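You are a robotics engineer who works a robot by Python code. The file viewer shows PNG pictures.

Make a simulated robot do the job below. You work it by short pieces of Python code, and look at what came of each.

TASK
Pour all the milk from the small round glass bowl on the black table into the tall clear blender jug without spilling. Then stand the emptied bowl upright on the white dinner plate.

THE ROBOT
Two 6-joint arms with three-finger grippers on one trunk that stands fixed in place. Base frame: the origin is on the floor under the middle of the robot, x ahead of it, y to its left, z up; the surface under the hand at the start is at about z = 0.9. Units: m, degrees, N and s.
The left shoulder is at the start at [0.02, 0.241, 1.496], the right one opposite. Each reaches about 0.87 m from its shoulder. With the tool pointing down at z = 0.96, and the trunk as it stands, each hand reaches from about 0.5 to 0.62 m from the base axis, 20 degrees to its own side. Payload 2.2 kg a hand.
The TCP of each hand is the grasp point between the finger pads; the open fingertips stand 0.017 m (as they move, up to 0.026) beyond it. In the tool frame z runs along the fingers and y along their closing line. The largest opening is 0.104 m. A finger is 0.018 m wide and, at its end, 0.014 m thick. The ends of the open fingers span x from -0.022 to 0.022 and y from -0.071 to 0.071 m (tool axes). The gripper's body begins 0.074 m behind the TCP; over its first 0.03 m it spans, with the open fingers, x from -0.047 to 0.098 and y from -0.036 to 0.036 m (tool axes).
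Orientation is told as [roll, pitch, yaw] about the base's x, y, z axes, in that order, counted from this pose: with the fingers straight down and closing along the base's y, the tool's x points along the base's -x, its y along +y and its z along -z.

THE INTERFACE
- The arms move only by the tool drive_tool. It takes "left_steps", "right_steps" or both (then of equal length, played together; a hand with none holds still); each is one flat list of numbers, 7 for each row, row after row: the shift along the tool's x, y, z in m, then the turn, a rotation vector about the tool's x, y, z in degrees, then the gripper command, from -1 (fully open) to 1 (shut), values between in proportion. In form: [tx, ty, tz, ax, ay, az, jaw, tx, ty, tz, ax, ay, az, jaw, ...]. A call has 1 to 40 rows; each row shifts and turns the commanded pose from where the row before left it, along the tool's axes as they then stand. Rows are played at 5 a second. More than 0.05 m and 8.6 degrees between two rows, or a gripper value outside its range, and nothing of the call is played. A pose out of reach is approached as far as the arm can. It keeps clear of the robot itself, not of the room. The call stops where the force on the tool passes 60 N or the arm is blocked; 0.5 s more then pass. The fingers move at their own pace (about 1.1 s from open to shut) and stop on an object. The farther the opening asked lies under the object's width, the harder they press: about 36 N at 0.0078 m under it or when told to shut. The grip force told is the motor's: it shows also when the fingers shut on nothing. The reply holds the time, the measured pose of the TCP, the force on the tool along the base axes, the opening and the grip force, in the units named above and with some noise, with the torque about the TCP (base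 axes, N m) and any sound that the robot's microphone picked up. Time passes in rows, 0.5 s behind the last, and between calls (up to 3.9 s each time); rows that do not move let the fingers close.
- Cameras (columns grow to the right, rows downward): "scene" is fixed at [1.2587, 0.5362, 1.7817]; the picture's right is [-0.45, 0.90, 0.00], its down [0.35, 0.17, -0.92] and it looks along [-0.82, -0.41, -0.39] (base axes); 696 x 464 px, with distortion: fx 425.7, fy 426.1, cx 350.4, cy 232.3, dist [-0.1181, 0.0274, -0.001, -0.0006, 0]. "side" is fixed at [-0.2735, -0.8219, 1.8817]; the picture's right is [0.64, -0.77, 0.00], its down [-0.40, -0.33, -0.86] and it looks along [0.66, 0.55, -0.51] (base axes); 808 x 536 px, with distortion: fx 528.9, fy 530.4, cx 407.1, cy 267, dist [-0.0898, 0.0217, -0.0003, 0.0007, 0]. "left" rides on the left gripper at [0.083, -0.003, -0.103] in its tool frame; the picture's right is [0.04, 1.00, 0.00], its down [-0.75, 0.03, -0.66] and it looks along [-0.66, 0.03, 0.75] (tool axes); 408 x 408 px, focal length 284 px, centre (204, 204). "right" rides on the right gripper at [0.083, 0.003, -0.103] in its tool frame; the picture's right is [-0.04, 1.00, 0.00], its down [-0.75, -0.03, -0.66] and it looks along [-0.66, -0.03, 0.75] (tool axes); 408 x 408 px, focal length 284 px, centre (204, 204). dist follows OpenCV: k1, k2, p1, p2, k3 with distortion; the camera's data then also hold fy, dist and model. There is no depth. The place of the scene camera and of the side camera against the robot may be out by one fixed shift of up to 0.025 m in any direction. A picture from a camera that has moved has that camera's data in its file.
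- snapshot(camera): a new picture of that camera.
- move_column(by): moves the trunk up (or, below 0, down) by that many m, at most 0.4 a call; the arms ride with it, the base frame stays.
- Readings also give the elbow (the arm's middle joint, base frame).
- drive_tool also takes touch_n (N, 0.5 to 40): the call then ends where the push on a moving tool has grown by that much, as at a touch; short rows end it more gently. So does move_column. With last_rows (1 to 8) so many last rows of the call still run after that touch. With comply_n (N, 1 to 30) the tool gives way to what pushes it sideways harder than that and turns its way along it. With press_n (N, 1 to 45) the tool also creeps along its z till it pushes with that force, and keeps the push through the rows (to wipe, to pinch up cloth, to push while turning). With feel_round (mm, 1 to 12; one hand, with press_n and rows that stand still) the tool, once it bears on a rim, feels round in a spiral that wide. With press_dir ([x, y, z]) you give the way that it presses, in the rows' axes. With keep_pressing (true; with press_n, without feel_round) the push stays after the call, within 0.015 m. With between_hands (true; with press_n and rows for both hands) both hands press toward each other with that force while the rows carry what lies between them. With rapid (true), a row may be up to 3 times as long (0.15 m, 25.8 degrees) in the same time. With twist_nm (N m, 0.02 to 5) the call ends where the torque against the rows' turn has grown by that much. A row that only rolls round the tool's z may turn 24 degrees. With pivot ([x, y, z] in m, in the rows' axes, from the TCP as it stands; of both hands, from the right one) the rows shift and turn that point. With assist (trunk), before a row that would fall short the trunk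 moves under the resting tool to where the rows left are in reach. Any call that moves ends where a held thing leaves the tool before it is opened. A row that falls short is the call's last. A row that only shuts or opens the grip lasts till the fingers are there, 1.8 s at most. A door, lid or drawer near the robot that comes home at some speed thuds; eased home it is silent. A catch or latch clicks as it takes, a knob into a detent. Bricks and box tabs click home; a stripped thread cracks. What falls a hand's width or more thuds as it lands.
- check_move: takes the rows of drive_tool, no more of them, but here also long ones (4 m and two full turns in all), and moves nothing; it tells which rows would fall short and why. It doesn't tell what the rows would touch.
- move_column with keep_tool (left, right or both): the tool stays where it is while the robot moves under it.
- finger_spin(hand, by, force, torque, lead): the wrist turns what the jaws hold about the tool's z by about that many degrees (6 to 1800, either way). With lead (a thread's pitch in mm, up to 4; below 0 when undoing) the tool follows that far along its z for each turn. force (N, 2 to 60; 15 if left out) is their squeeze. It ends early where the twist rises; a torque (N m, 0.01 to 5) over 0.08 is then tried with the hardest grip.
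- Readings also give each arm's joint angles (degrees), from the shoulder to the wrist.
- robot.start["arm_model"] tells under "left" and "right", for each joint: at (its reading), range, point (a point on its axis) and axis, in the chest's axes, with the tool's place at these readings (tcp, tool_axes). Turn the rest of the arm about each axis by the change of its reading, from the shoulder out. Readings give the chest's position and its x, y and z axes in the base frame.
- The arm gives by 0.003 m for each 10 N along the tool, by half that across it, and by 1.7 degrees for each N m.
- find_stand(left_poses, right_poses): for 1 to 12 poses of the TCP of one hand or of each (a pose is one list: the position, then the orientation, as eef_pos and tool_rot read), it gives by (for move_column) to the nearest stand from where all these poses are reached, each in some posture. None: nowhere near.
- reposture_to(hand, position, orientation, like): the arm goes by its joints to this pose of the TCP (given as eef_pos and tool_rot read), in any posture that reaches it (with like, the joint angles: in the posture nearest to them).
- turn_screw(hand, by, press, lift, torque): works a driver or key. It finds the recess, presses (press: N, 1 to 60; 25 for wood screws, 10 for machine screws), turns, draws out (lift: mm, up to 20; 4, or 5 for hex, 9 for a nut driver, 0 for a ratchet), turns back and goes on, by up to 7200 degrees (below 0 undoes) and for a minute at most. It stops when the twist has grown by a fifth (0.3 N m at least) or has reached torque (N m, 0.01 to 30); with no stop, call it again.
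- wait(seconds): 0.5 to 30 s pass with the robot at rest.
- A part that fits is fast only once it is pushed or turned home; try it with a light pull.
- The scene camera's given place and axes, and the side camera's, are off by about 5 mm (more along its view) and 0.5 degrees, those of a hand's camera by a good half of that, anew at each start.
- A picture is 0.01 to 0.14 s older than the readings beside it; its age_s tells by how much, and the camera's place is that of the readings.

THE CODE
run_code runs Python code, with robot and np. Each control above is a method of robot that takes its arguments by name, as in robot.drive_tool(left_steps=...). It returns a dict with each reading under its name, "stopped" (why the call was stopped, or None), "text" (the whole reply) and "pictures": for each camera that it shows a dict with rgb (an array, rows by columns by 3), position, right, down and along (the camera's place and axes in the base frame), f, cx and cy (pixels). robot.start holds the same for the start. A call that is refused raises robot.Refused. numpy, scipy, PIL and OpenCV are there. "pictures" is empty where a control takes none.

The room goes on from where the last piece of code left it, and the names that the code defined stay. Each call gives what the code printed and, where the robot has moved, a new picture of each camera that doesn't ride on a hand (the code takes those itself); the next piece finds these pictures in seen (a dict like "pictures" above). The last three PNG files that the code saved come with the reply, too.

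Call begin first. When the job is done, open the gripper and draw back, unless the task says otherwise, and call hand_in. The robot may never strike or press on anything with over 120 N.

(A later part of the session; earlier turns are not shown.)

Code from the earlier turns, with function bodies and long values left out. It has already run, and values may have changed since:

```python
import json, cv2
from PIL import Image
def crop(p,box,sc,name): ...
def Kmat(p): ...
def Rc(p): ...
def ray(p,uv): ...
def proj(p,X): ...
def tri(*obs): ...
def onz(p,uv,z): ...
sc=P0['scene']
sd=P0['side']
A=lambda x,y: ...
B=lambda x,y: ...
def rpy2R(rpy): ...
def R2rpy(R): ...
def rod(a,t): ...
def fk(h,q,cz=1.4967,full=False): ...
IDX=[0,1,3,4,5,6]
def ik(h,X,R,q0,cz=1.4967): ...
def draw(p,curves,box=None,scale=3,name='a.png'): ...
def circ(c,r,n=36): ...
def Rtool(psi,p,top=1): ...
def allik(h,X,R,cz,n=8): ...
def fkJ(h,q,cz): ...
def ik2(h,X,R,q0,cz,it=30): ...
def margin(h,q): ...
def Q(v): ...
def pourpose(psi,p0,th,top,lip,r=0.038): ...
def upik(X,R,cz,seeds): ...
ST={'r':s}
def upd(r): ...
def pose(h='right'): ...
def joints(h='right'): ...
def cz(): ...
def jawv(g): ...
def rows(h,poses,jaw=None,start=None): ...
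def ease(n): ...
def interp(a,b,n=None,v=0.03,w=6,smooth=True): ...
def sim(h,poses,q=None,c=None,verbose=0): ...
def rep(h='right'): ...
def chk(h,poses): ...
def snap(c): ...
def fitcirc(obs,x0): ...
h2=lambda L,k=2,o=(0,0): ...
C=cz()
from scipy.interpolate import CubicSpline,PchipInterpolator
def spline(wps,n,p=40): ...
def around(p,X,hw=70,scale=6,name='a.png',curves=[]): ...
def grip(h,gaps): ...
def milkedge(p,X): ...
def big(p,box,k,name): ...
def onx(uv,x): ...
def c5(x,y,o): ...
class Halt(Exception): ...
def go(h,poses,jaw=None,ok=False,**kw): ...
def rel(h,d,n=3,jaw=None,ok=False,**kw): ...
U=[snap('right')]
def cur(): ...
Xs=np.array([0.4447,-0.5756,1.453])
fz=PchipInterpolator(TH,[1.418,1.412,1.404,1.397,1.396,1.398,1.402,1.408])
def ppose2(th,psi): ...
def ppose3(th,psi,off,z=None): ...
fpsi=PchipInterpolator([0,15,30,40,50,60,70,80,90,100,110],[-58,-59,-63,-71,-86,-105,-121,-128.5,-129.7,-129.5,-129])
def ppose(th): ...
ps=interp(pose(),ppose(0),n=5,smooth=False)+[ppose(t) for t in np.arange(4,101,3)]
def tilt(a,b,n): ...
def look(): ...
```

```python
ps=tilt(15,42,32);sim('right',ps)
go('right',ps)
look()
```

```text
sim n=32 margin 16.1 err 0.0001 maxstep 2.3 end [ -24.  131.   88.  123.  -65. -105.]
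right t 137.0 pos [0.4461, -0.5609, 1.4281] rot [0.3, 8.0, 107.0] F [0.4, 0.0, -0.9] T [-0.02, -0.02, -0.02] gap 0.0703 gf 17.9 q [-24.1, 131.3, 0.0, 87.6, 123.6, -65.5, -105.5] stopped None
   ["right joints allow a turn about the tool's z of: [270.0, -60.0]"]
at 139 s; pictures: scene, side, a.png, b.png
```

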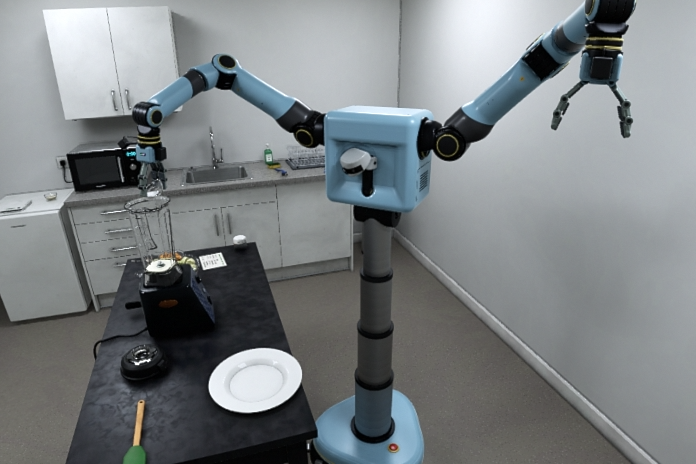

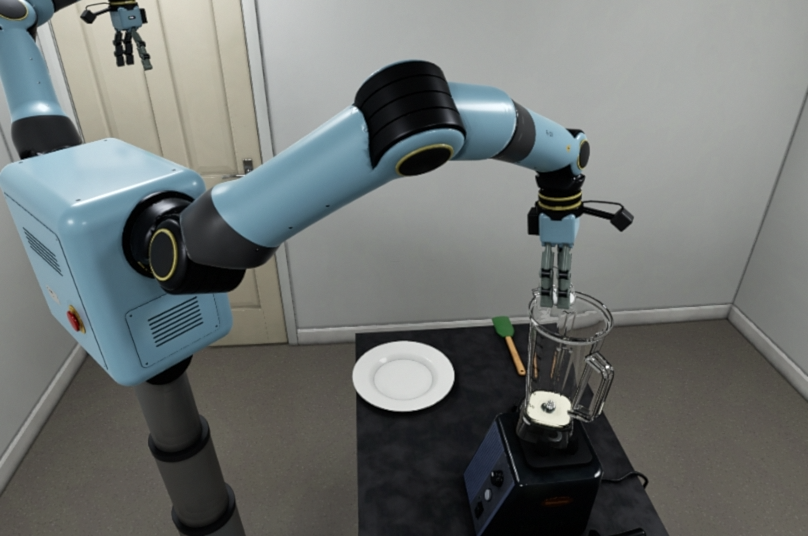

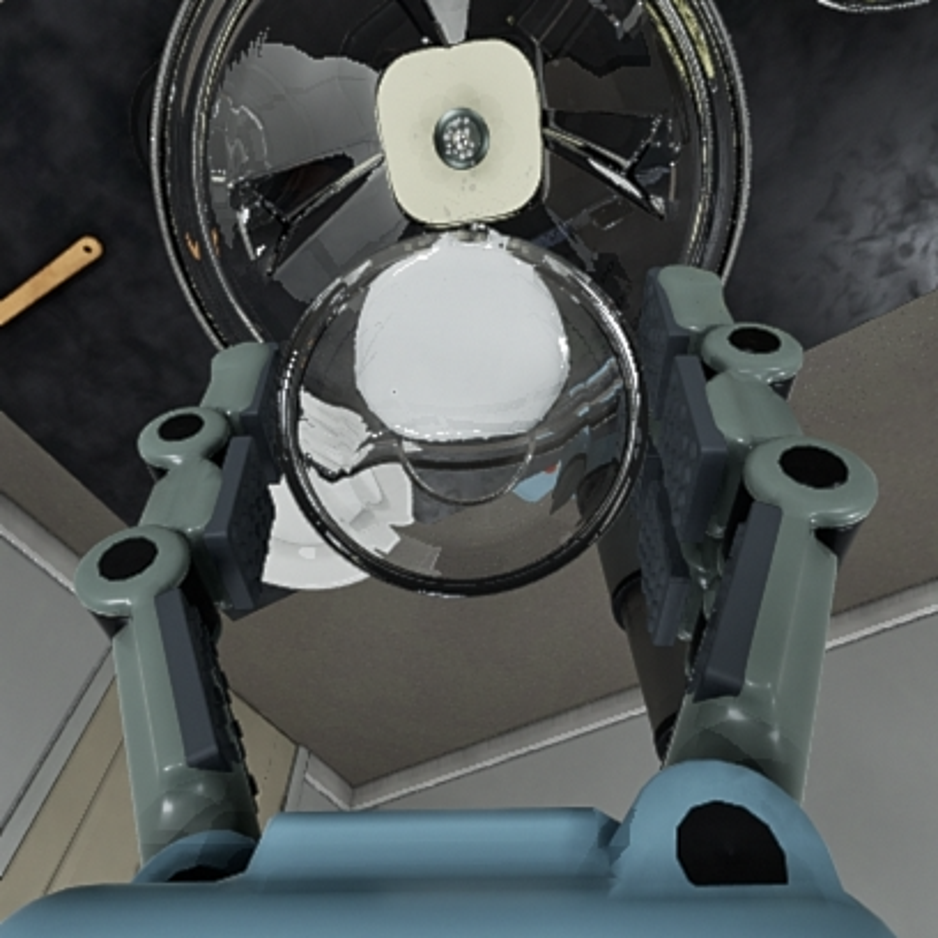

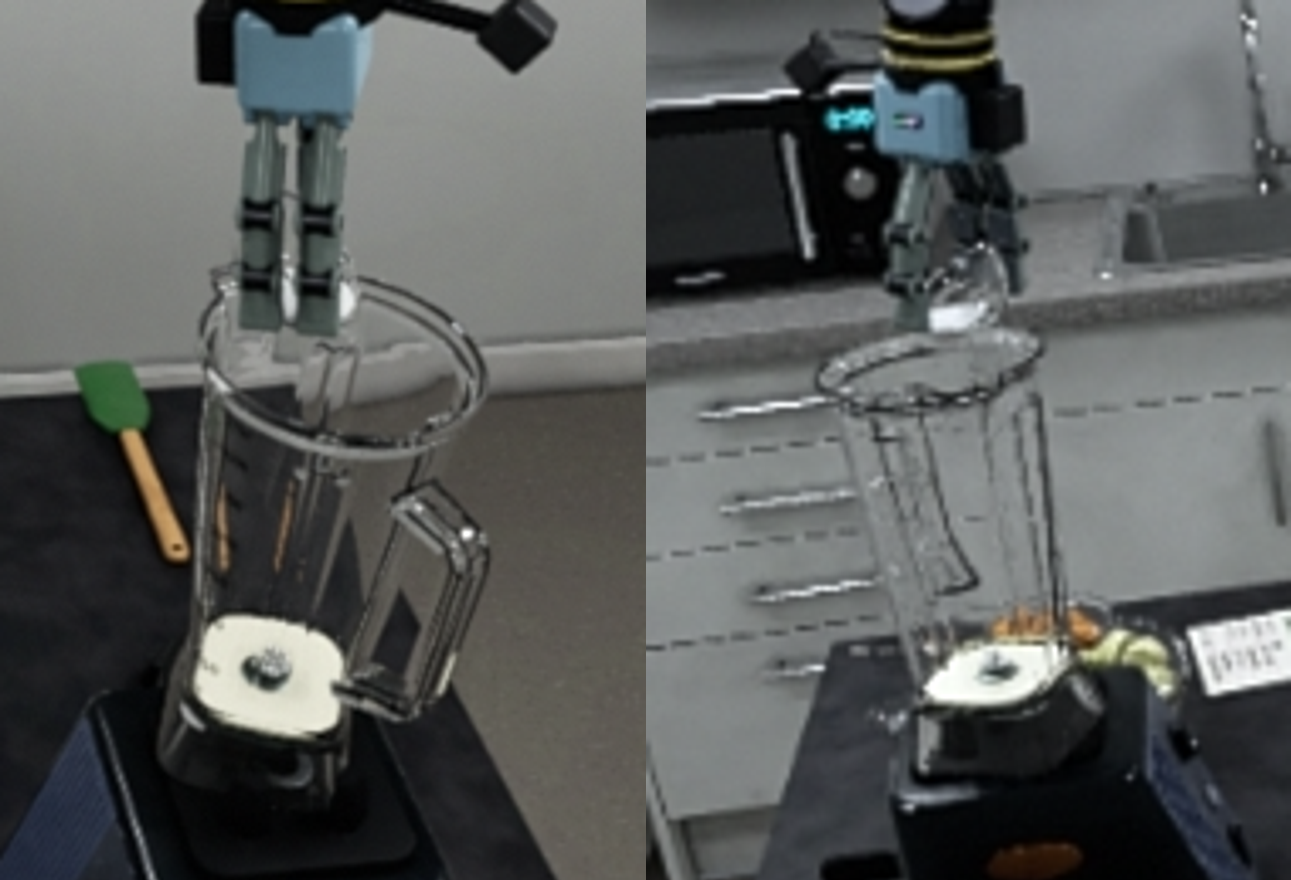

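```python
now=snap('side');now2=snap('scene')
def shift(a,b,box):
    A_=cv2.cvtColor(a['rgb'],cv2.COLOR_RGB2GRAY).astype(np.float32)[box[1]:box[3],box[0]:box[2]]
    B_=cv2.cvtColor(b['rgb'],cv2.COLOR_RGB2GRAY).astype(np.float32)[box[1]:box[3],box[0]:box[2]]
    Wm=np.eye(2,3,dtype=np.float32)
    try: cc,Wm=cv2.findTransformECC(A_,B_,Wm,cv2.MOTION_TRANSLATION)
    except Exception as ex: return None
    return np.round(Wm[:,2],2),round(cc,2)
for nm,box in [('rim',(585,310,622,350)),('handle',(585,350,622,420)),('base',(470,440,610,520)),('spat',(490,315,527,380))]: print(nm,shift(sd,now,box))
print('scene rim',shift(sc,now2,(120,203,175,218)))
Image.fromarray(np.hstack([big(sd,(510,275,630,460),5,None),big(now,(510,275,630,460),5,None)])).save('a.png')
```

```text
rim (array([-0.57, -0.61], dtype=float32), 0.97)
handle (array([-0.66, -1.22], dtype=float32), 0.87)
base (array([0.  , 0.01], dtype=float32), 0.99)
spat (array([-0.01,  0.01], dtype=float32), 1.0)
scene rim (array([-0.13,  0.59], dtype=float32), 0.95)
at 139 s; pictures: a.png
```

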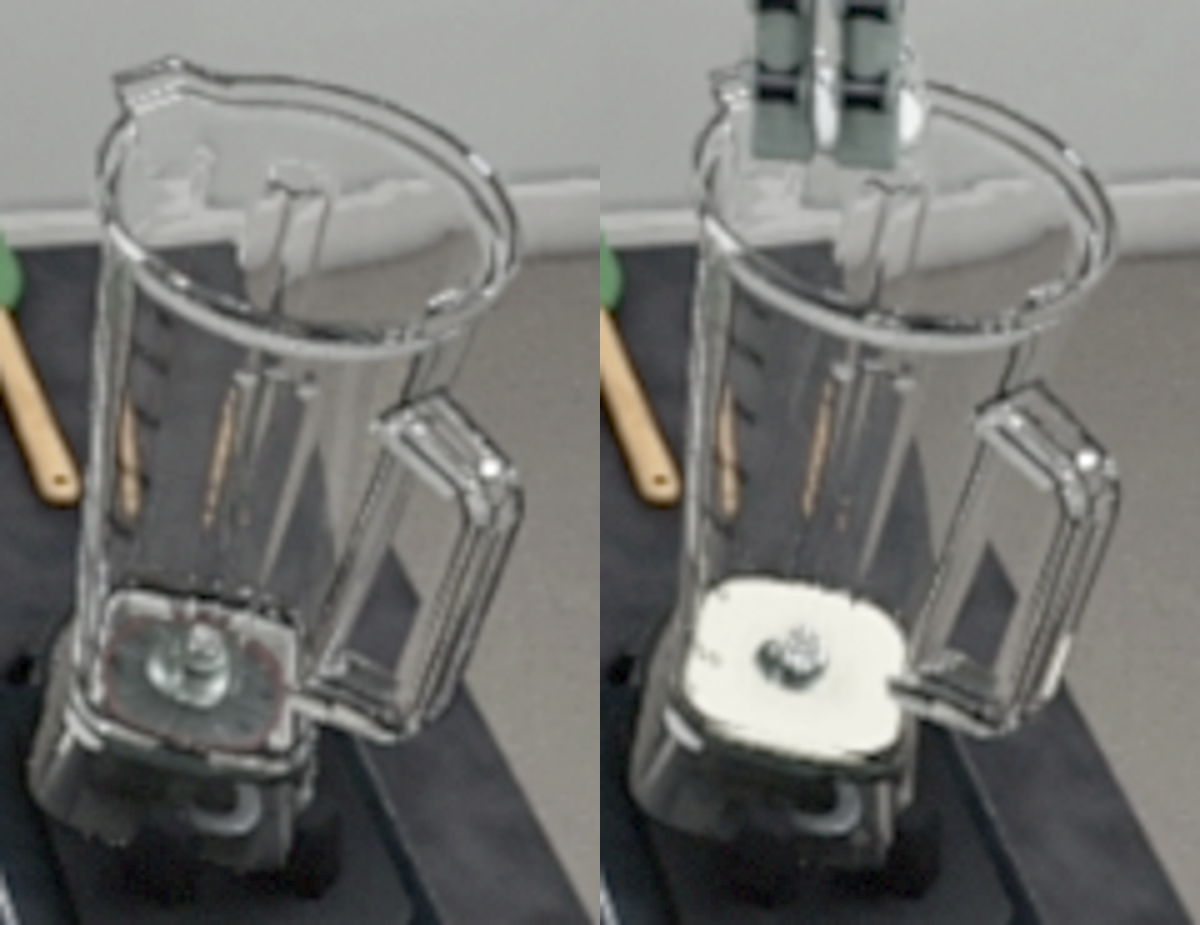

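```python
ps=tilt(42,75,40);sim('right',ps);chk('right',ps)
go('right',ps)
upd(robot.wait(seconds=1.5));rep()
look()
```

```text
sim n=40 margin 13.3 err 0.0001 maxstep 1.5 end [-24. 120.  71. 151. -69. -79.]
every row is in reach
right t 147.3 pos [0.4619, -0.5809, 1.4381] rot [-0.1, -25.2, 54.2] F [0.9, -0.7, -0.6] T [-0.01, -0.05, -0.01] gap 0.0703 gf 17.7 q [-24.1, 119.7, 0.0, 71.0, 150.6, -69.3, -78.8] stopped None
   ["right joints allow a turn about the tool's z of: [250.0, -90.0]"]
right t 148.8 pos [0.4621, -0.5808, 1.4383] rot [-0.1, -25.1, 54.2] F [-0.3, -0.4, -0.5] T [0.0, 0.03, 0.01] gap 0.0703 gf 17.8 q [-24.1, 119.7, 0.0, 71.0, 150.6, -69.3, -78.8] stopped None
at 149 s; pictures: scene, side, a.png, b.png
```

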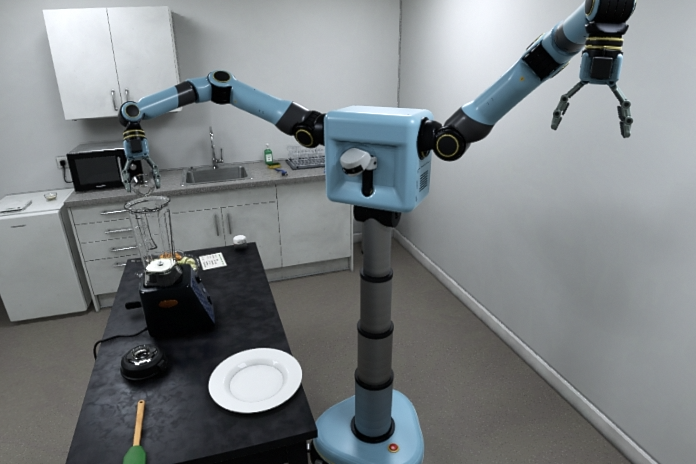

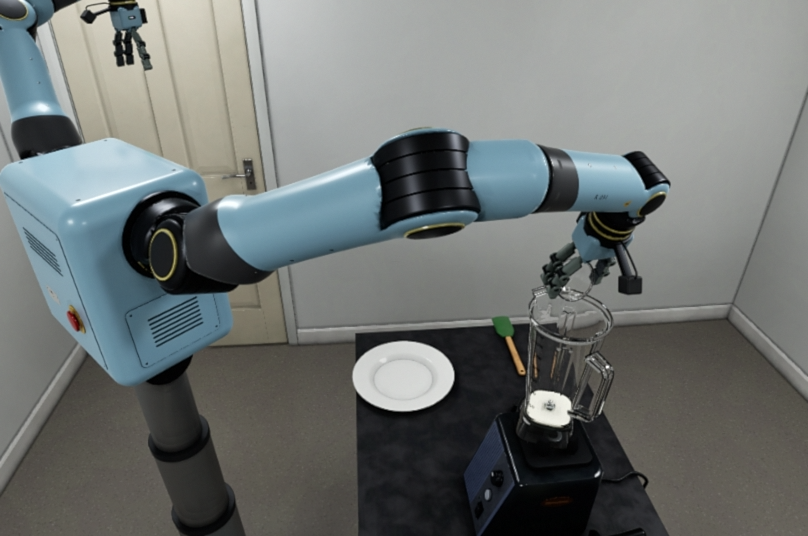

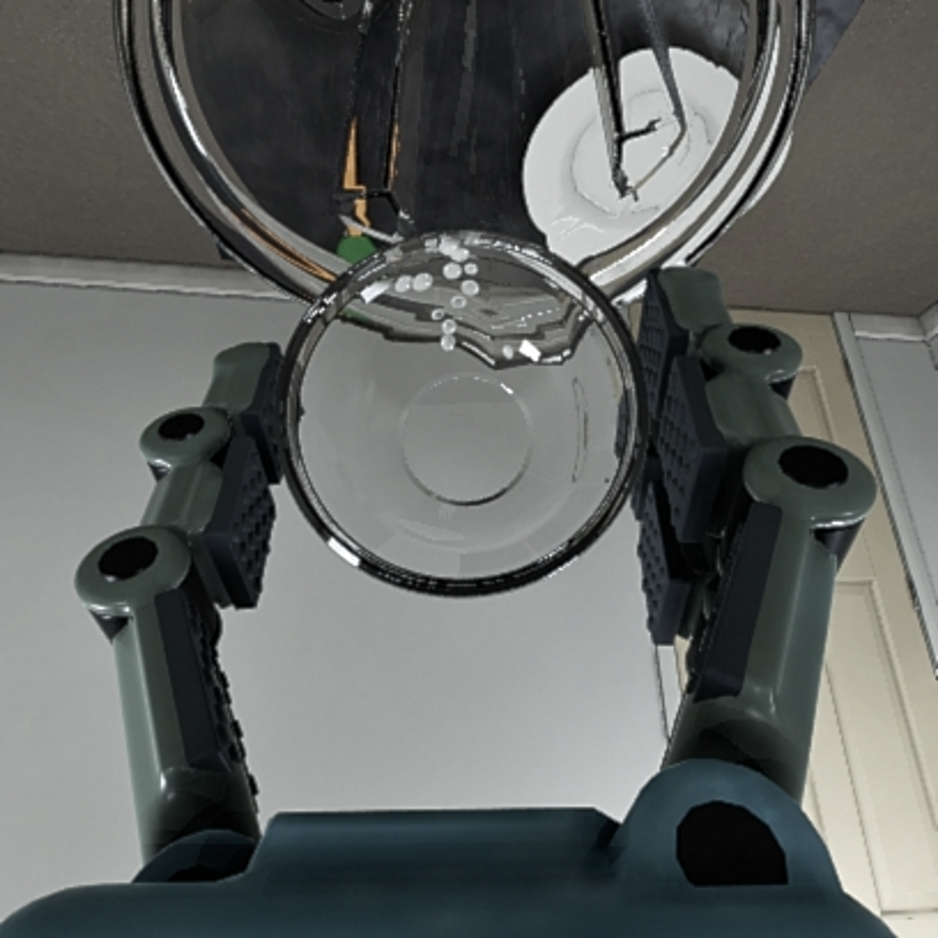

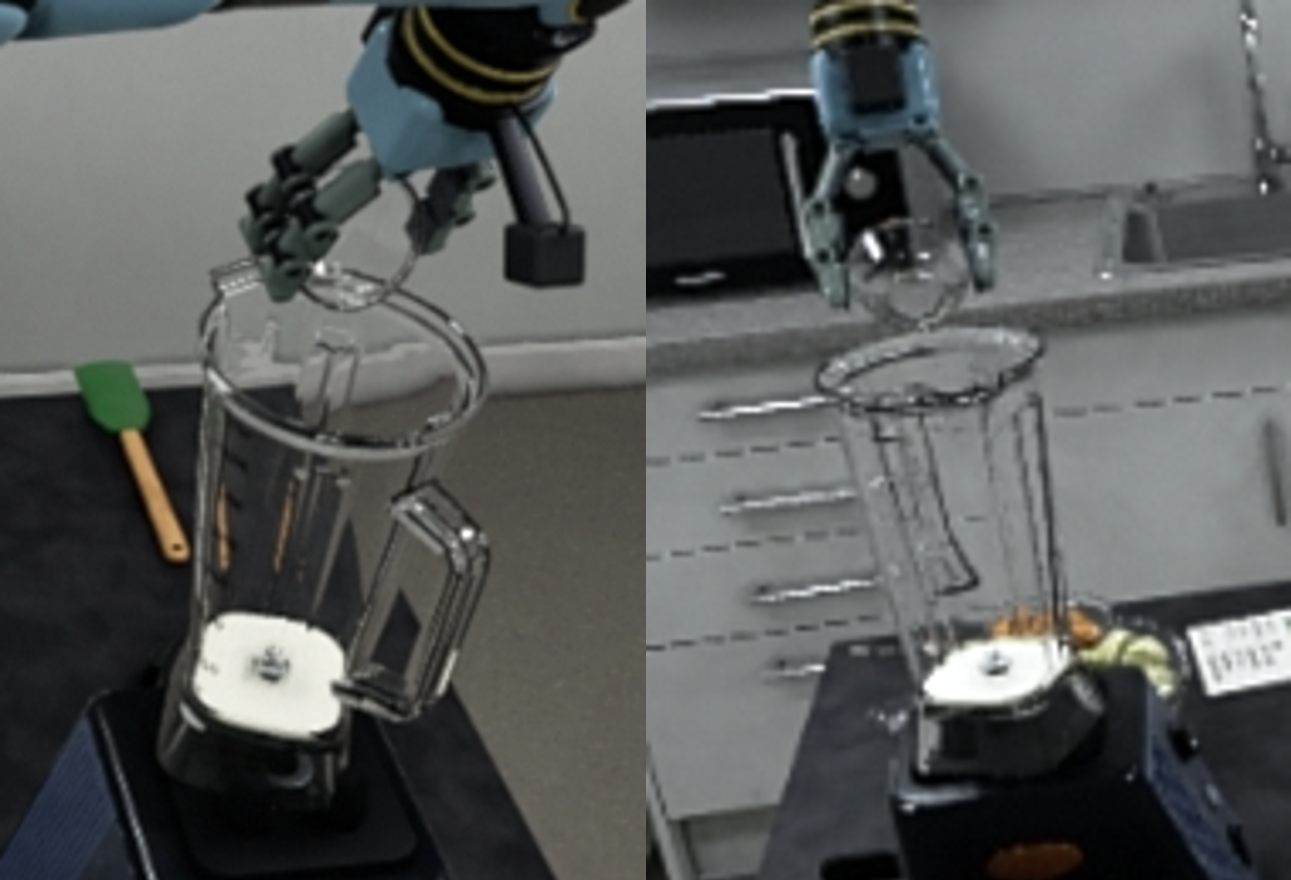

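```python
ps=tilt(75,100,24);sim('right',ps);chk('right',ps)
go('right',ps)
upd(robot.wait(seconds=6));rep()
look()
```

```text
sim n=24 margin 8.6 err 0.0001 maxstep 1.1 end [-12. 102.  68. 155. -72. -84.]
every row is in reach
right t 153.6 pos [0.4497, -0.5948, 1.4415] rot [0.3, -49.8, 50.1] F [0.0, -0.7, -1.2] T [-0.01, -0.02, -0.04] gap 0.0703 gf 17.8 q [-11.2, 101.2, 0.0, 68.4, 154.2, -72.0, -82.7] stopped None
   ["right joints allow a turn about the tool's z of: [250.0, -90.0]"]
right t 159.6 pos [0.45, -0.5948, 1.4416] rot [0.3, -49.8, 50.1] F [0.1, -0.1, 0.2] T [-0.01, 0.05, 0.0] gap 0.0703 gf 18.4 q [-11.2, 101.2, 0.0, 68.5, 154.2, -72.0, -82.6] stopped None
at 160 s; pictures: scene, side, a.png, b.png
```

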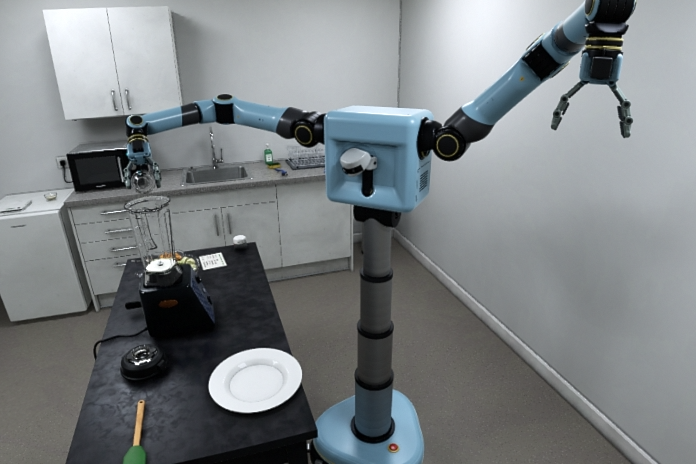

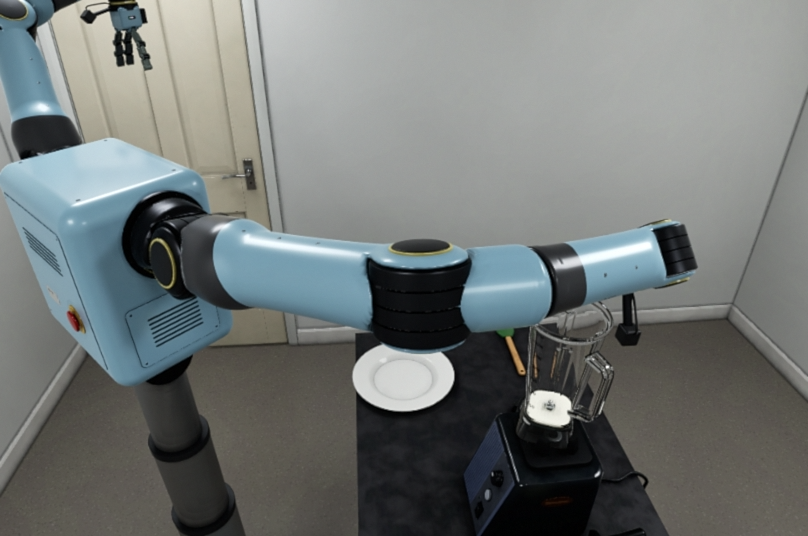

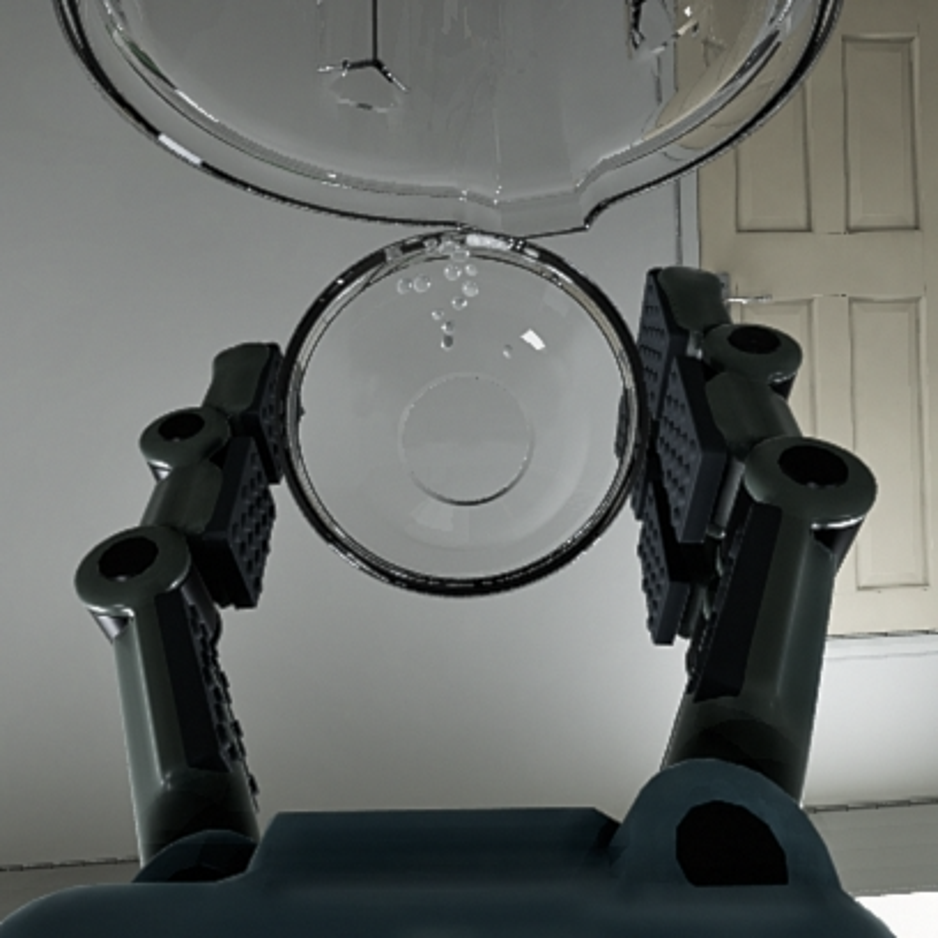

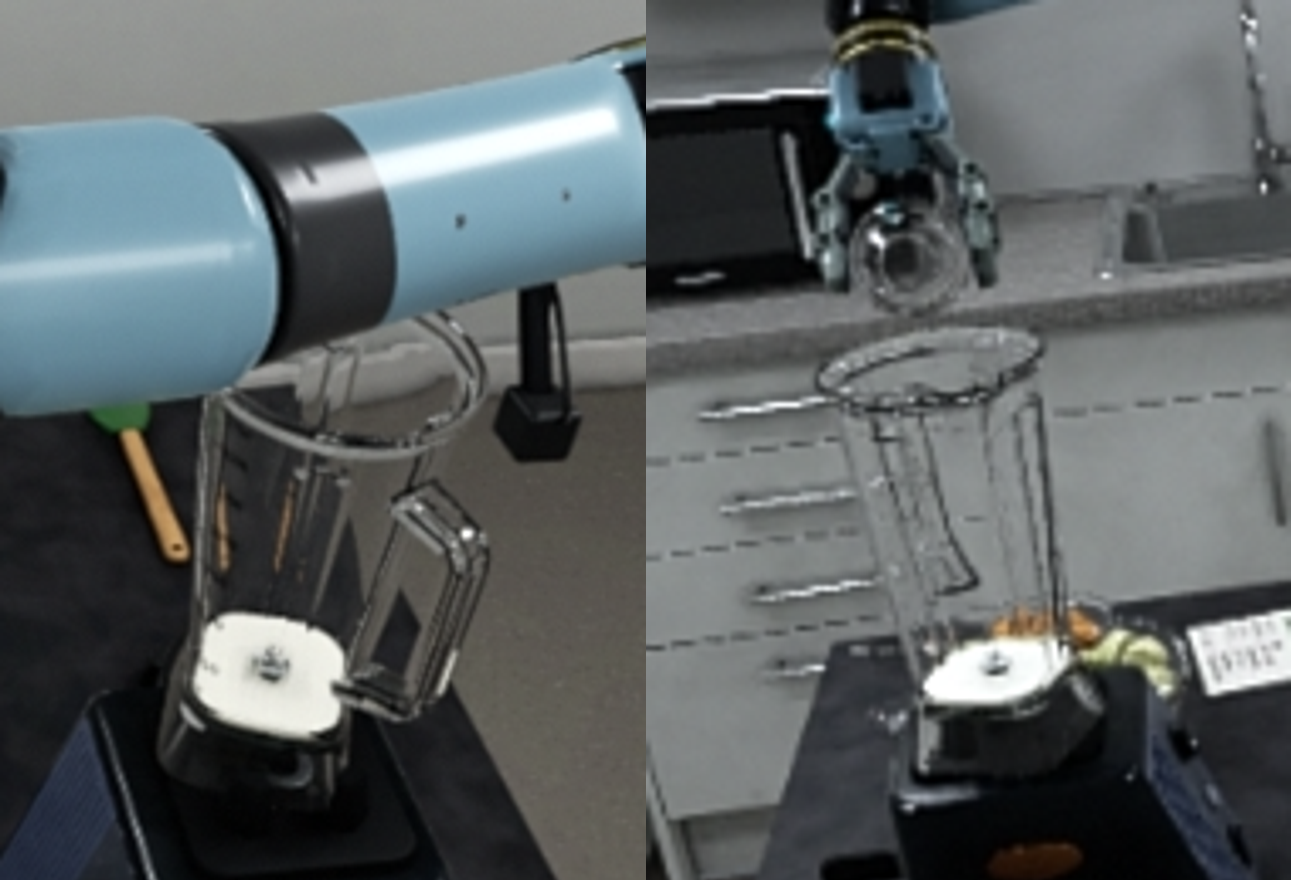

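```python
upd(robot.wait(seconds=5));rep()
pa=snap('right');print(shift(U[-1],pa,(165,100,235,160)))
ps=tilt(100,0,40);sim('right',ps);chk('right',ps)
go('right',ps)
upd(robot.wait(seconds=.6))
go('right',interp(pose(),(Xs,Rtool(-51,40)),n=12))
upd(robot.wait(seconds=.6))
ql,e=ik2('right',Xs,Rtool(-51,40),Q([14,79,120,38,-94,-109]),C,60);print(ql,e)
upd(robot.reposture_to(hand='right',position=Xs.tolist(),orientation=R2rpy(Rtool(-51,40)).tolist(),like=ql.tolist()));rep()
look()
```

```text
right t 164.6 pos [0.45, -0.5948, 1.4416] rot [0.3, -49.8, 50.1] F [-0.6, 0.4, -0.7] T [-0.03, -0.02, -0.01] gap 0.0703 gf 18.0 q [-11.2, 101.2, 0.0, 68.5, 154.2, -72.0, -82.6] stopped None
(array([ 0.03, -0.03], dtype=float32), 1.0)
sim n=40 margin 8.7 err 0.0001 maxstep 6.5 end [-15. 118. 122.  53. -73. -68.]
every row is in reach
right t 173.0 pos [0.4341, -0.5547, 1.4169] rot [-0.1, 50.0, 122.2] F [0.3, -0.4, -0.6] T [0.03, 0.02, 0.02] gap 0.0703 gf 17.2 q [-15.2, 117.8, 0.0, 122.5, 52.4, -72.9, -68.0] stopped None
   ["right joints allow a turn about the tool's z of: [240.0, -100.0]"]
right t 176.1 pos [0.446, -0.575, 1.4542] rot [-0.3, 50.0, 128.5] F [0.1, -0.5, -0.9] T [0.04, 0.01, 0.02] gap 0.0703 gf 17.4 q [-1.7, 104.7, 0.0, 119.3, 51.4, -76.7, -89.9] stopped None
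   ["right joints allow a turn about the tool's z of: [260.0, -80.0]"]
[  16.5687   76.1265    0.      119.3841   36.4212  -97.4277 -111.4937] 5.069593199423899e-06
right t 178.2 pos [0.4448, -0.5753, 1.4527] rot [0.0, 50.3, 129.1] F [-1.3, -0.1, -1.1] T [0.01, 0.02, 0.0] gap 0.0703 gf 17.3 q [16.1, 76.7, 0.0, 119.6, 36.7, -97.0, -111.0] stopped None
at 178 s; pictures: scene, side, a.png, b.png
```

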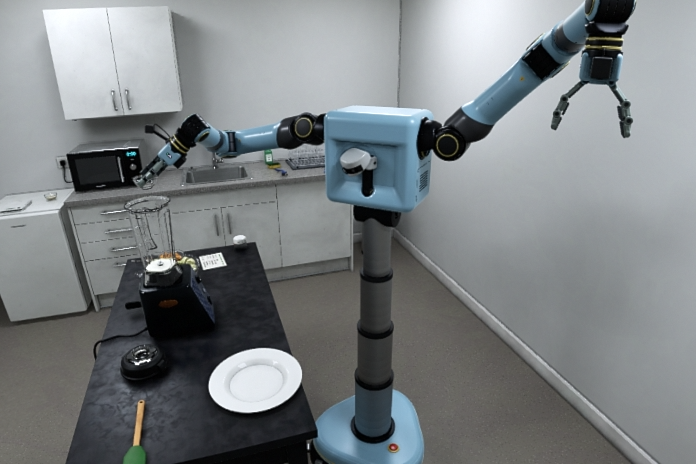

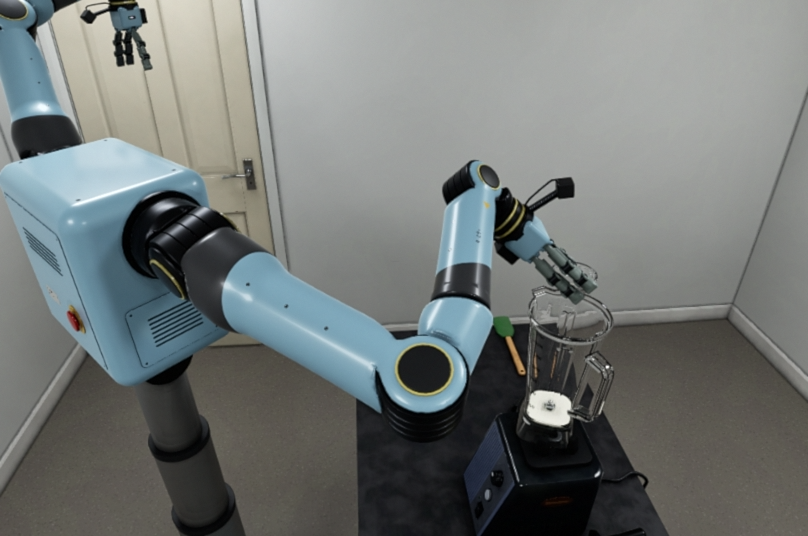

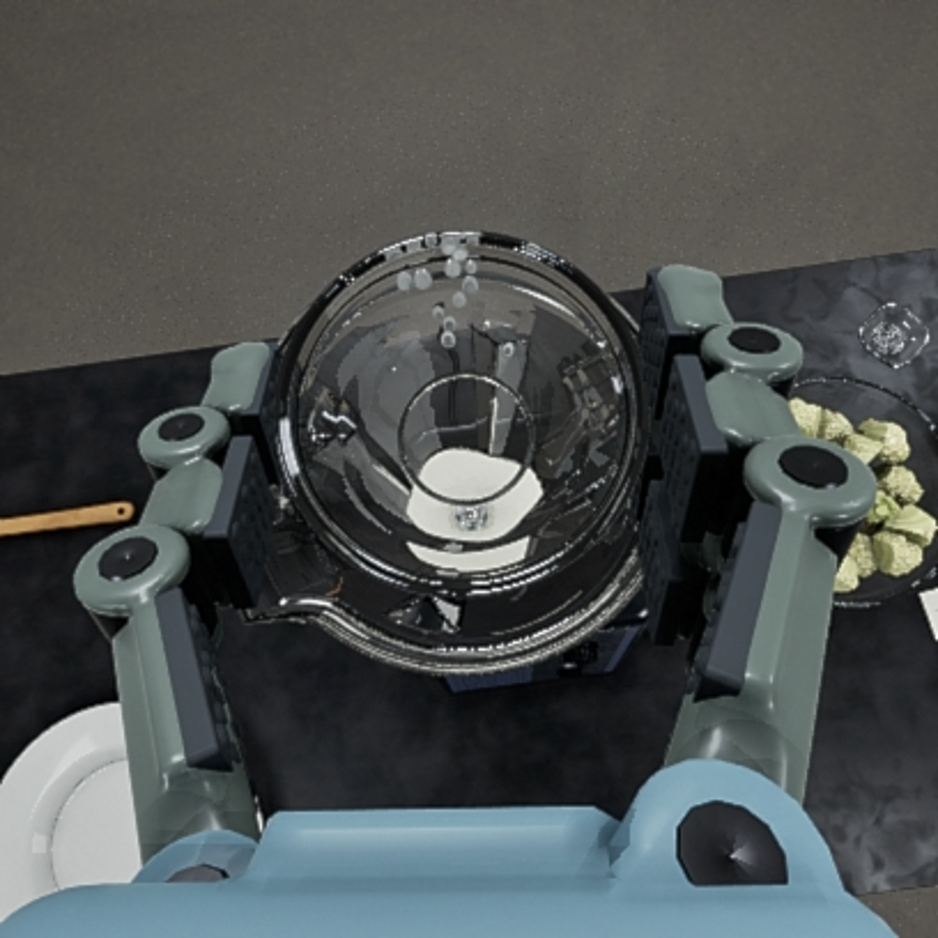

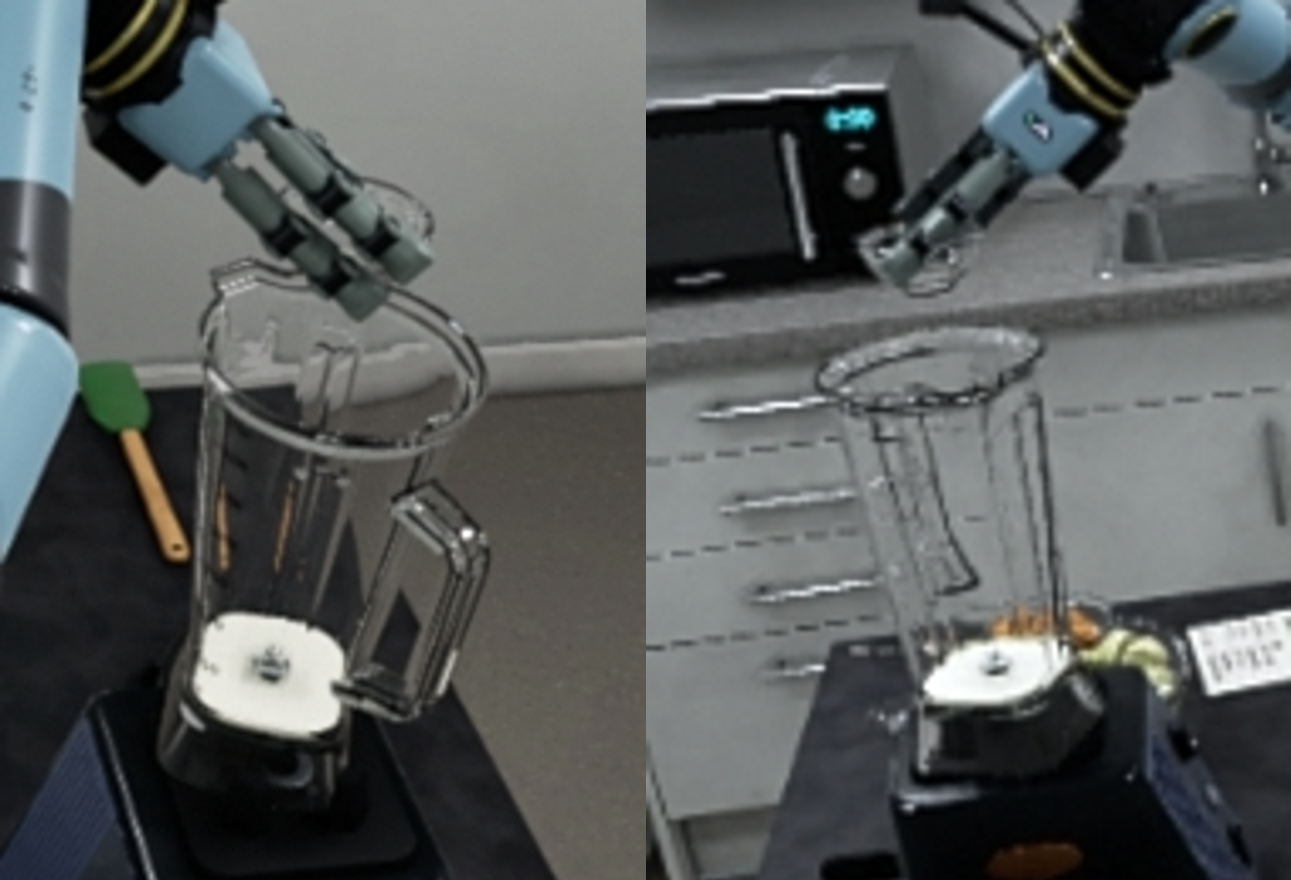

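```python
PL=np.array([0.537,-0.143])
for c_ in (C,1.45):
  for psi in (-30,-20,-10,0,10,20,30,45,60):
    u=np.array([np.cos(np.radians(psi)),np.sin(np.radians(psi))]);line=[]
    for z in (1.05,0.94):
        X=np.r_[PL-0.007*u,z]
        q,e=ik2('right',X,Rtool(psi,40),Q([0,0,90,-30,-55,-150]),c_,60)
        line.append(str(np.round(q[IDX]))+' %.3f'%e)
    print(c_,psi,line)
```

```text
1.5468 -30 ['[   5.  -25.   79.  -61.  -47. -129.] 0.000', '[ 14. -19.  49. -77. -39. -99.] 0.000']
1.5468 -20 ['[   2.  -23.   84.  -48.  -42. -146.] 0.000', '[   9.  -17.   56.  -67.  -30. -115.] 0.000']
1.5468 -10 ['[   1.  -19.   88.  -32.  -40. -163.] 0.000', '[   7.  -14.   61.  -50.  -24. -136.] 0.000']
1.5468 0 ['[   0.  -15.   90.  -15.  -40. -180.] 0.000', '[   6.  -11.   64.  -24.  -20. -166.] 0.000']
1.5468 10 ['[   0.  -11.   91.    1.  -42. -195.] 0.000', '[   6.   -8.   65.    6.  -21. -197.] 0.000']
1.5468 20 ['[   2.   -6.   90.   15.  -46. -209.] 0.000', '[   7.   -5.   64.   28.  -26. -222.] 0.000']
1.5468 30 ['[   4.   -2.   88.   28.  -50. -221.] 0.000', '[   9.   -1.   61.   43.  -32. -240.] 0.000']
1.5468 45 ['[   8.    3.   82.   43.  -58. -237.] 0.000', '[  14.    2.   54.   57.  -43. -259.] 0.000']
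1.5468 60 ['[  15.    6.   74.   53.  -68. -252.] 0.000', '[  23.    5.   40.   63.  -54. -276.] 0.000']
1.45 -30 ['[   4.  -32.   95.  -58.  -55. -147.] 0.000', '[   6.  -24.   76.  -62.  -46. -126.] 0.000']
1.45 -20 ['[   2.  -29.  100.  -44.  -53. -161.] 0.000', '[   3.  -22.   81.  -50.  -41. -143.] 0.000']
1.45 -10 ['[   1.  -25.  104.  -30.  -53. -175.] 0.000', '[   1.  -19.   85.  -33.  -38. -161.] 0.000']
1.45 0 ['[   1.  -20.  106.  -16.  -56. -186.] 0.000', '[   0.  -15.   87.  -16.  -38. -179.] 0.000']
1.45 10 ['[   2.  -14.  107.   -2.  -59. -196.] 0.000', '[   1.  -10.   88.    1.  -40. -195.] 0.000']
1.45 20 ['[   3.   -8.  106.   11.  -62. -204.] 0.000', '[   2.   -6.   87.   16.  -43. -210.] 0.000']
1.45 30 ['[   5.   -3.  104.   23.  -66. -212.] 0.000', '[   4.   -2.   85.   29.  -48. -222.] 0.000']
1.45 45 ['[  10.    4.   98.   38.  -71. -225.] 0.000', '[   9.    3.   80.   44.  -56. -239.] 0.000']
1.45 60 ['[  15.    8.   90.   50.  -79. -238.] 0.000', '[  15.    6.   71.   53.  -66. -254.] 0.000']
at 178 s; pictures: none, as the robot has not moved
```

```python
wp=[cur()]+[(*w,40) for w in [(0.48,-0.495,1.456,-31),(0.505,-0.41,1.455,-13),(0.507,-0.365,1.39,-8),(0.51,-0.34,1.3,-9)]]+[(0.53,-0.30,1.18,-10,34),(0.55,-0.28,1.10,-8,22)]
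ps=spline(wp,40);qe=sim('right',ps,verbose=4);chk('right',ps)
print(fk('right',qe,C,True)[2][[3,5]])
Xf,Rf=np.array([0.555,-0.25,1.10]),Rtool(10,22)
qf,e=ik2('right',Xf,Rf,Q([0,8,85,-150,20,-30]),C,60);print(qf,e)
for f in np.linspace(0,1,7):
    X,R=fk('right',qe*(1-f)+qf*f,C);up=R@(Rtool(0,40).T@[0,0,1]);print(X,round(np.degrees(np.arccos(up[2]))))
```

```text
0 [ 0.4452 -0.5745  1.4527] [  16.   76.  120.   36.  -97. -111.] 0.0
    4 [ 0.4535 -0.5567  1.4523] [  18.   73.  121.   36.  -97. -116.] 0.0
    8 [ 0.4706 -0.5181  1.4533] [  22.   66.  123.   35.  -98. -125.] 0.0
    12 [ 0.4926 -0.4595  1.4621] [  29.   55.  124.   35. -100. -139.] 0.0
    16 [ 0.5067 -0.3951  1.4423] [  29.   44.  127.   33. -100. -150.] 0.0
    20 [ 0.5071 -0.3552  1.3603] [  17.   33.  128.   21.  -93. -156.] 0.0
    24 [ 0.5124 -0.3332  1.2771] [   8.   20.  124.    8.  -82. -162.] 0.0
    28 [ 0.5247 -0.3077  1.2039] [   2.    9.  116.   -3.  -66. -166.] 0.0
    32 [ 0.5383 -0.2906  1.1456] [  -2.    4.  105.   -9.  -44. -166.] 0.0
    36 [ 0.5477 -0.282   1.109 ] [  -2.    2.   96.  -14.  -29. -162.] 0.0
sim n=40 margin 5.8 err 0.0001 maxstep 5.4 end [  -2.    2.   93.  -16.  -25. -160.]
every row is in reach
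[[ 0.0377 -0.2524  1.2031]
 [ 0.3551 -0.2527  1.1803]]
[  -1.011     6.7728    0.       91.771  -151.0395   24.6762  -24.0543] 1.1977162127527414e-05
[ 0.55   -0.28    1.1009] 18
[ 0.5607 -0.297   1.1395] 29
[ 0.5675 -0.2897  1.1711] 38
[ 0.5704 -0.2674  1.1834] 41
[ 0.5693 -0.2444  1.1719] 38
[ 0.5642 -0.2352  1.1403] 29
[ 0.555 -0.25   1.1  ] 18
at 178 s; pictures: scene, side
```

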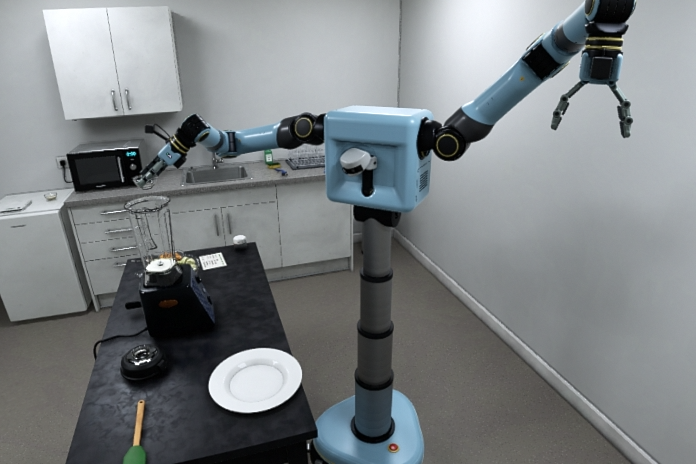

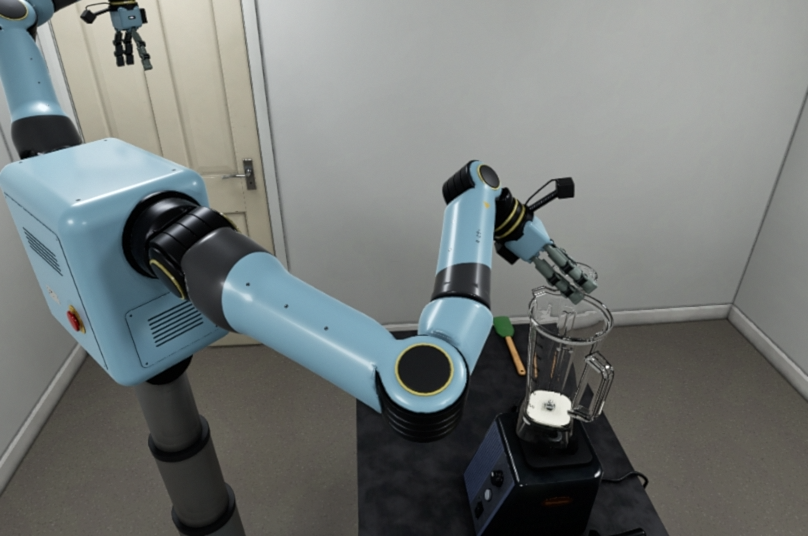

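```python
r=go('right',ps)
assert 'out of reach' not in r['text']
upd(robot.wait(seconds=.5))
upd(robot.reposture_to(hand='right',position=Xf.tolist(),orientation=R2rpy(Rf).tolist(),like=qf.tolist()));rep()
assert not ST['r']['stopped'] and ST['r']['right_grasp_force']>10
uP=np.array([np.cos(np.radians(30)),np.sin(np.radians(30)),0])
ps=interp(pose(),(np.r_[PL,1.03]-0.007*uP,Rtool(30,40)),n=20);sim('right',ps);chk('right',ps)
```

```text
right t 186.6 pos [0.5498, -0.2787, 1.0996] rot [-0.8, 67.7, 171.0] F [-0.2, 0.1, -0.3] T [0.0, 0.0, 0.02] gap 0.0703 gf 18.2 q [-2.2, 1.6, 0.0, 93.8, -16.4, -25.2, -160.2] stopped None
   ["right joints allow a turn about the tool's z of: [330.0, -10.0]"]
Traceback (most recent call last):
  File "code45", line 5, in <module>
    upd(robot.reposture_to(hand='right',position=Xf.tolist(),orientation=R2rpy(Rf).tolist(),like=qf.tolist()));rep()
        ~~~~~~~~~~~~~~~~~~^^^^^^^^^^^^^^^^^^^^^^^^^^^^^^^^^^^^^^^^^^^^^^^^^^^^^^^^^^^^^^^^^^^^^^^^^^^^^^^^^^^
Refused: it found no way there; nothing moved
at 187 s; pictures: scene, side
```

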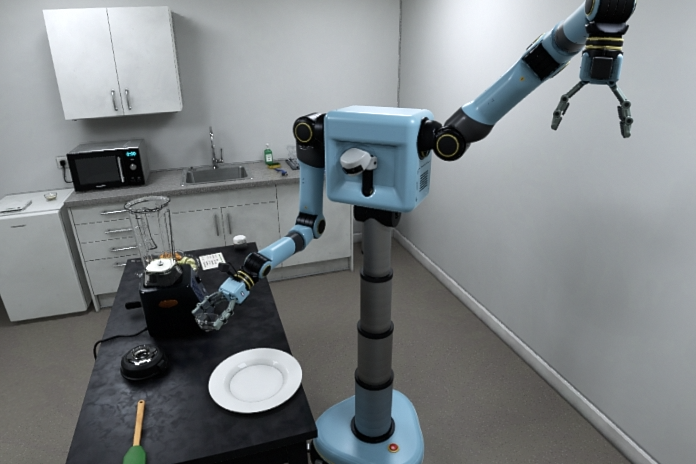

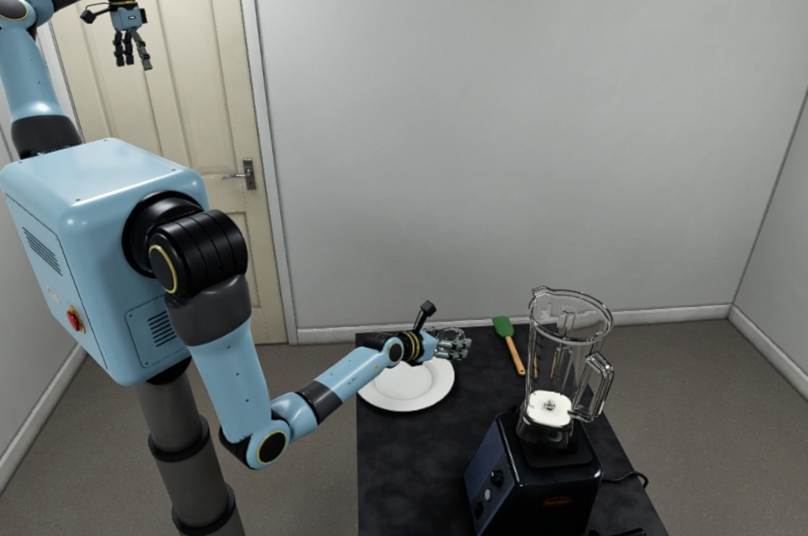

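```python
upd(robot.wait(seconds=.5));q0=joints()
def jpath(qa,qb,n):
    return [fk('right',qa+(qb-qa)*f,C) for f in ease(n)]
qA=Q([0,3,67,-88,-22,-90]);qB=Q([0,3,67,-88,22,-90])
qP,e=ik2('right',np.r_[PL,1.02]-0.007*uP,Rtool(30,40),Q([4,-2,82,-150,45,-40]),C,60);print(qP,e)
def show(ps,k=3):
    for X,R in ps[::k]+ps[-1:]:
        up=R@(Rtool(0,40).T@[0,0,1]);print(X,'tilt',round(np.degrees(np.arccos(min(1,up[2])))),R2rpy(R).round())
p1=jpath(q0,qA,14);p2=jpath(qA,qB,12);p3=jpath(qB,qP,14)
print(pose()[0],fk('right',q0,C)[0])
show(p1);print();show(p2);print();show(p3)
chk('right',p1+p2+p3)
```

```text
Traceback (most recent call last):
  File "code46", line 6, in <module>
    qP,e=ik2('right',np.r_[PL,1.02]-0.007*uP,Rtool(30,40),Q([4,-2,82,-150,45,-40]),C,60);print(qP,e)
                                          ^^
NameError: name 'uP' is not defined
at 188 s; pictures: scene, side
```

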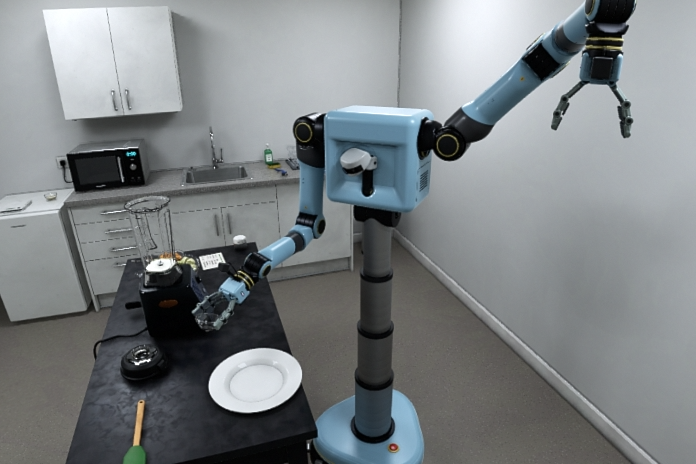

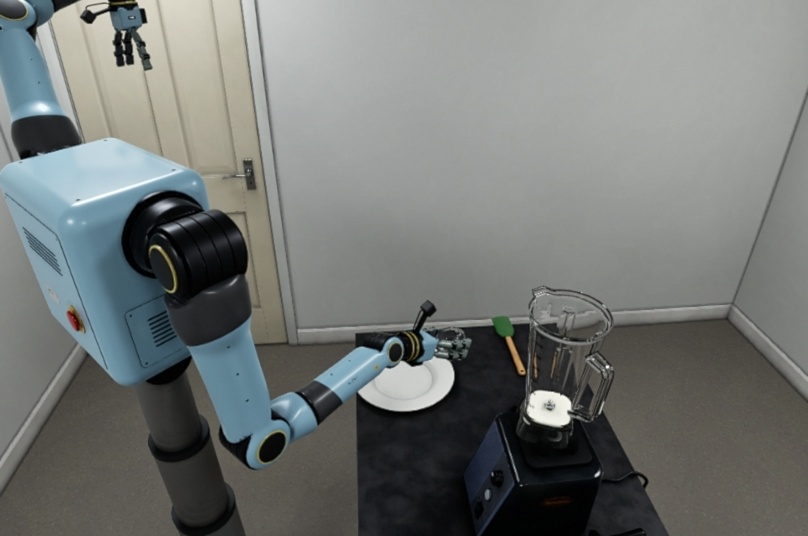

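```python
uP=np.array([np.cos(np.radians(30)),np.sin(np.radians(30)),0])
qP,e=ik2('right',np.r_[PL,1.02]-0.007*uP,Rtool(30,40),Q([4,-2,82,-150,45,-40]),C,60);print(qP,e)
def show(ps,k=3):
    for X,R in ps[::k]+ps[-1:]:
        up=R@(Rtool(0,40).T@[0,0,1]);print(X,'tilt',round(np.degrees(np.arccos(min(1,up[2])))),R2rpy(R).round())
qA=Q([0,3,70,-88,-20,-90]);qB=Q([0,3,70,-88,20,-90])
p1=jpath(q0,qA,14);p2=jpath(qA,qB,12);p3=jpath(qB,qP,14)
print(pose()[0],fk('right',q0,C)[0])
show(p1);print();show(p2);print();show(p3)
chk('right',p1+p2+p3)
```

```text
[   4.3453   -1.8481    0.       81.9562 -149.4525   45.1462  -44.2894] 5.4307378128707674e-05
[ 0.5499 -0.2786  1.0998] [ 0.549  -0.2784  1.1019]
[ 0.5487 -0.2801  1.0998] tilt 18 [ -0.  68. 171.]
[ 0.5447 -0.3002  1.0765] tilt 17 [  4.  67. 171.]
[ 0.537  -0.3253  1.0453] tilt 19 [ 12.  68. 173.]
[ 0.5292 -0.3392  1.0185] tilt 21 [ 19.  69. 178.]
[ 0.5243 -0.3423  1.0021] tilt 23 [  23.   70. -178.]
[ 0.5239 -0.3423  1.0007] tilt 23 [  23.   70. -178.]

[ 0.5248 -0.3396  1.0004] tilt 23 [  22.   70. -178.]
[ 0.5335 -0.3054  0.9967] tilt 21 [  13.   70. -178.]
[ 0.5362 -0.2517  0.9949] tilt 20 [  -2.   70. -178.]
[ 0.5287 -0.2077  0.997 ] tilt 21 [ -14.   70. -178.]
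[ 0.5256 -0.1972  0.9979] tilt 22 [ -17.   70. -178.]

[ 0.526  -0.1952  0.9991] tilt 21 [ -17.   70. -177.]
[ 0.5294 -0.1722  1.0102] tilt 20 [ -14.   69. -169.]
[ 0.5306 -0.1465  1.0189] tilt 15 [  -8.   64. -158.]
[ 0.5304 -0.1397  1.0199] tilt 6 [  -3.   56. -151.]
[ 0.5309 -0.1457  1.02  ] tilt 0 [  -0.   50. -150.]
[ 0.5309 -0.1465  1.02  ] tilt 0 [   0.   50. -150.]
every row is in reach
at 188 s; pictures: scene, side
```

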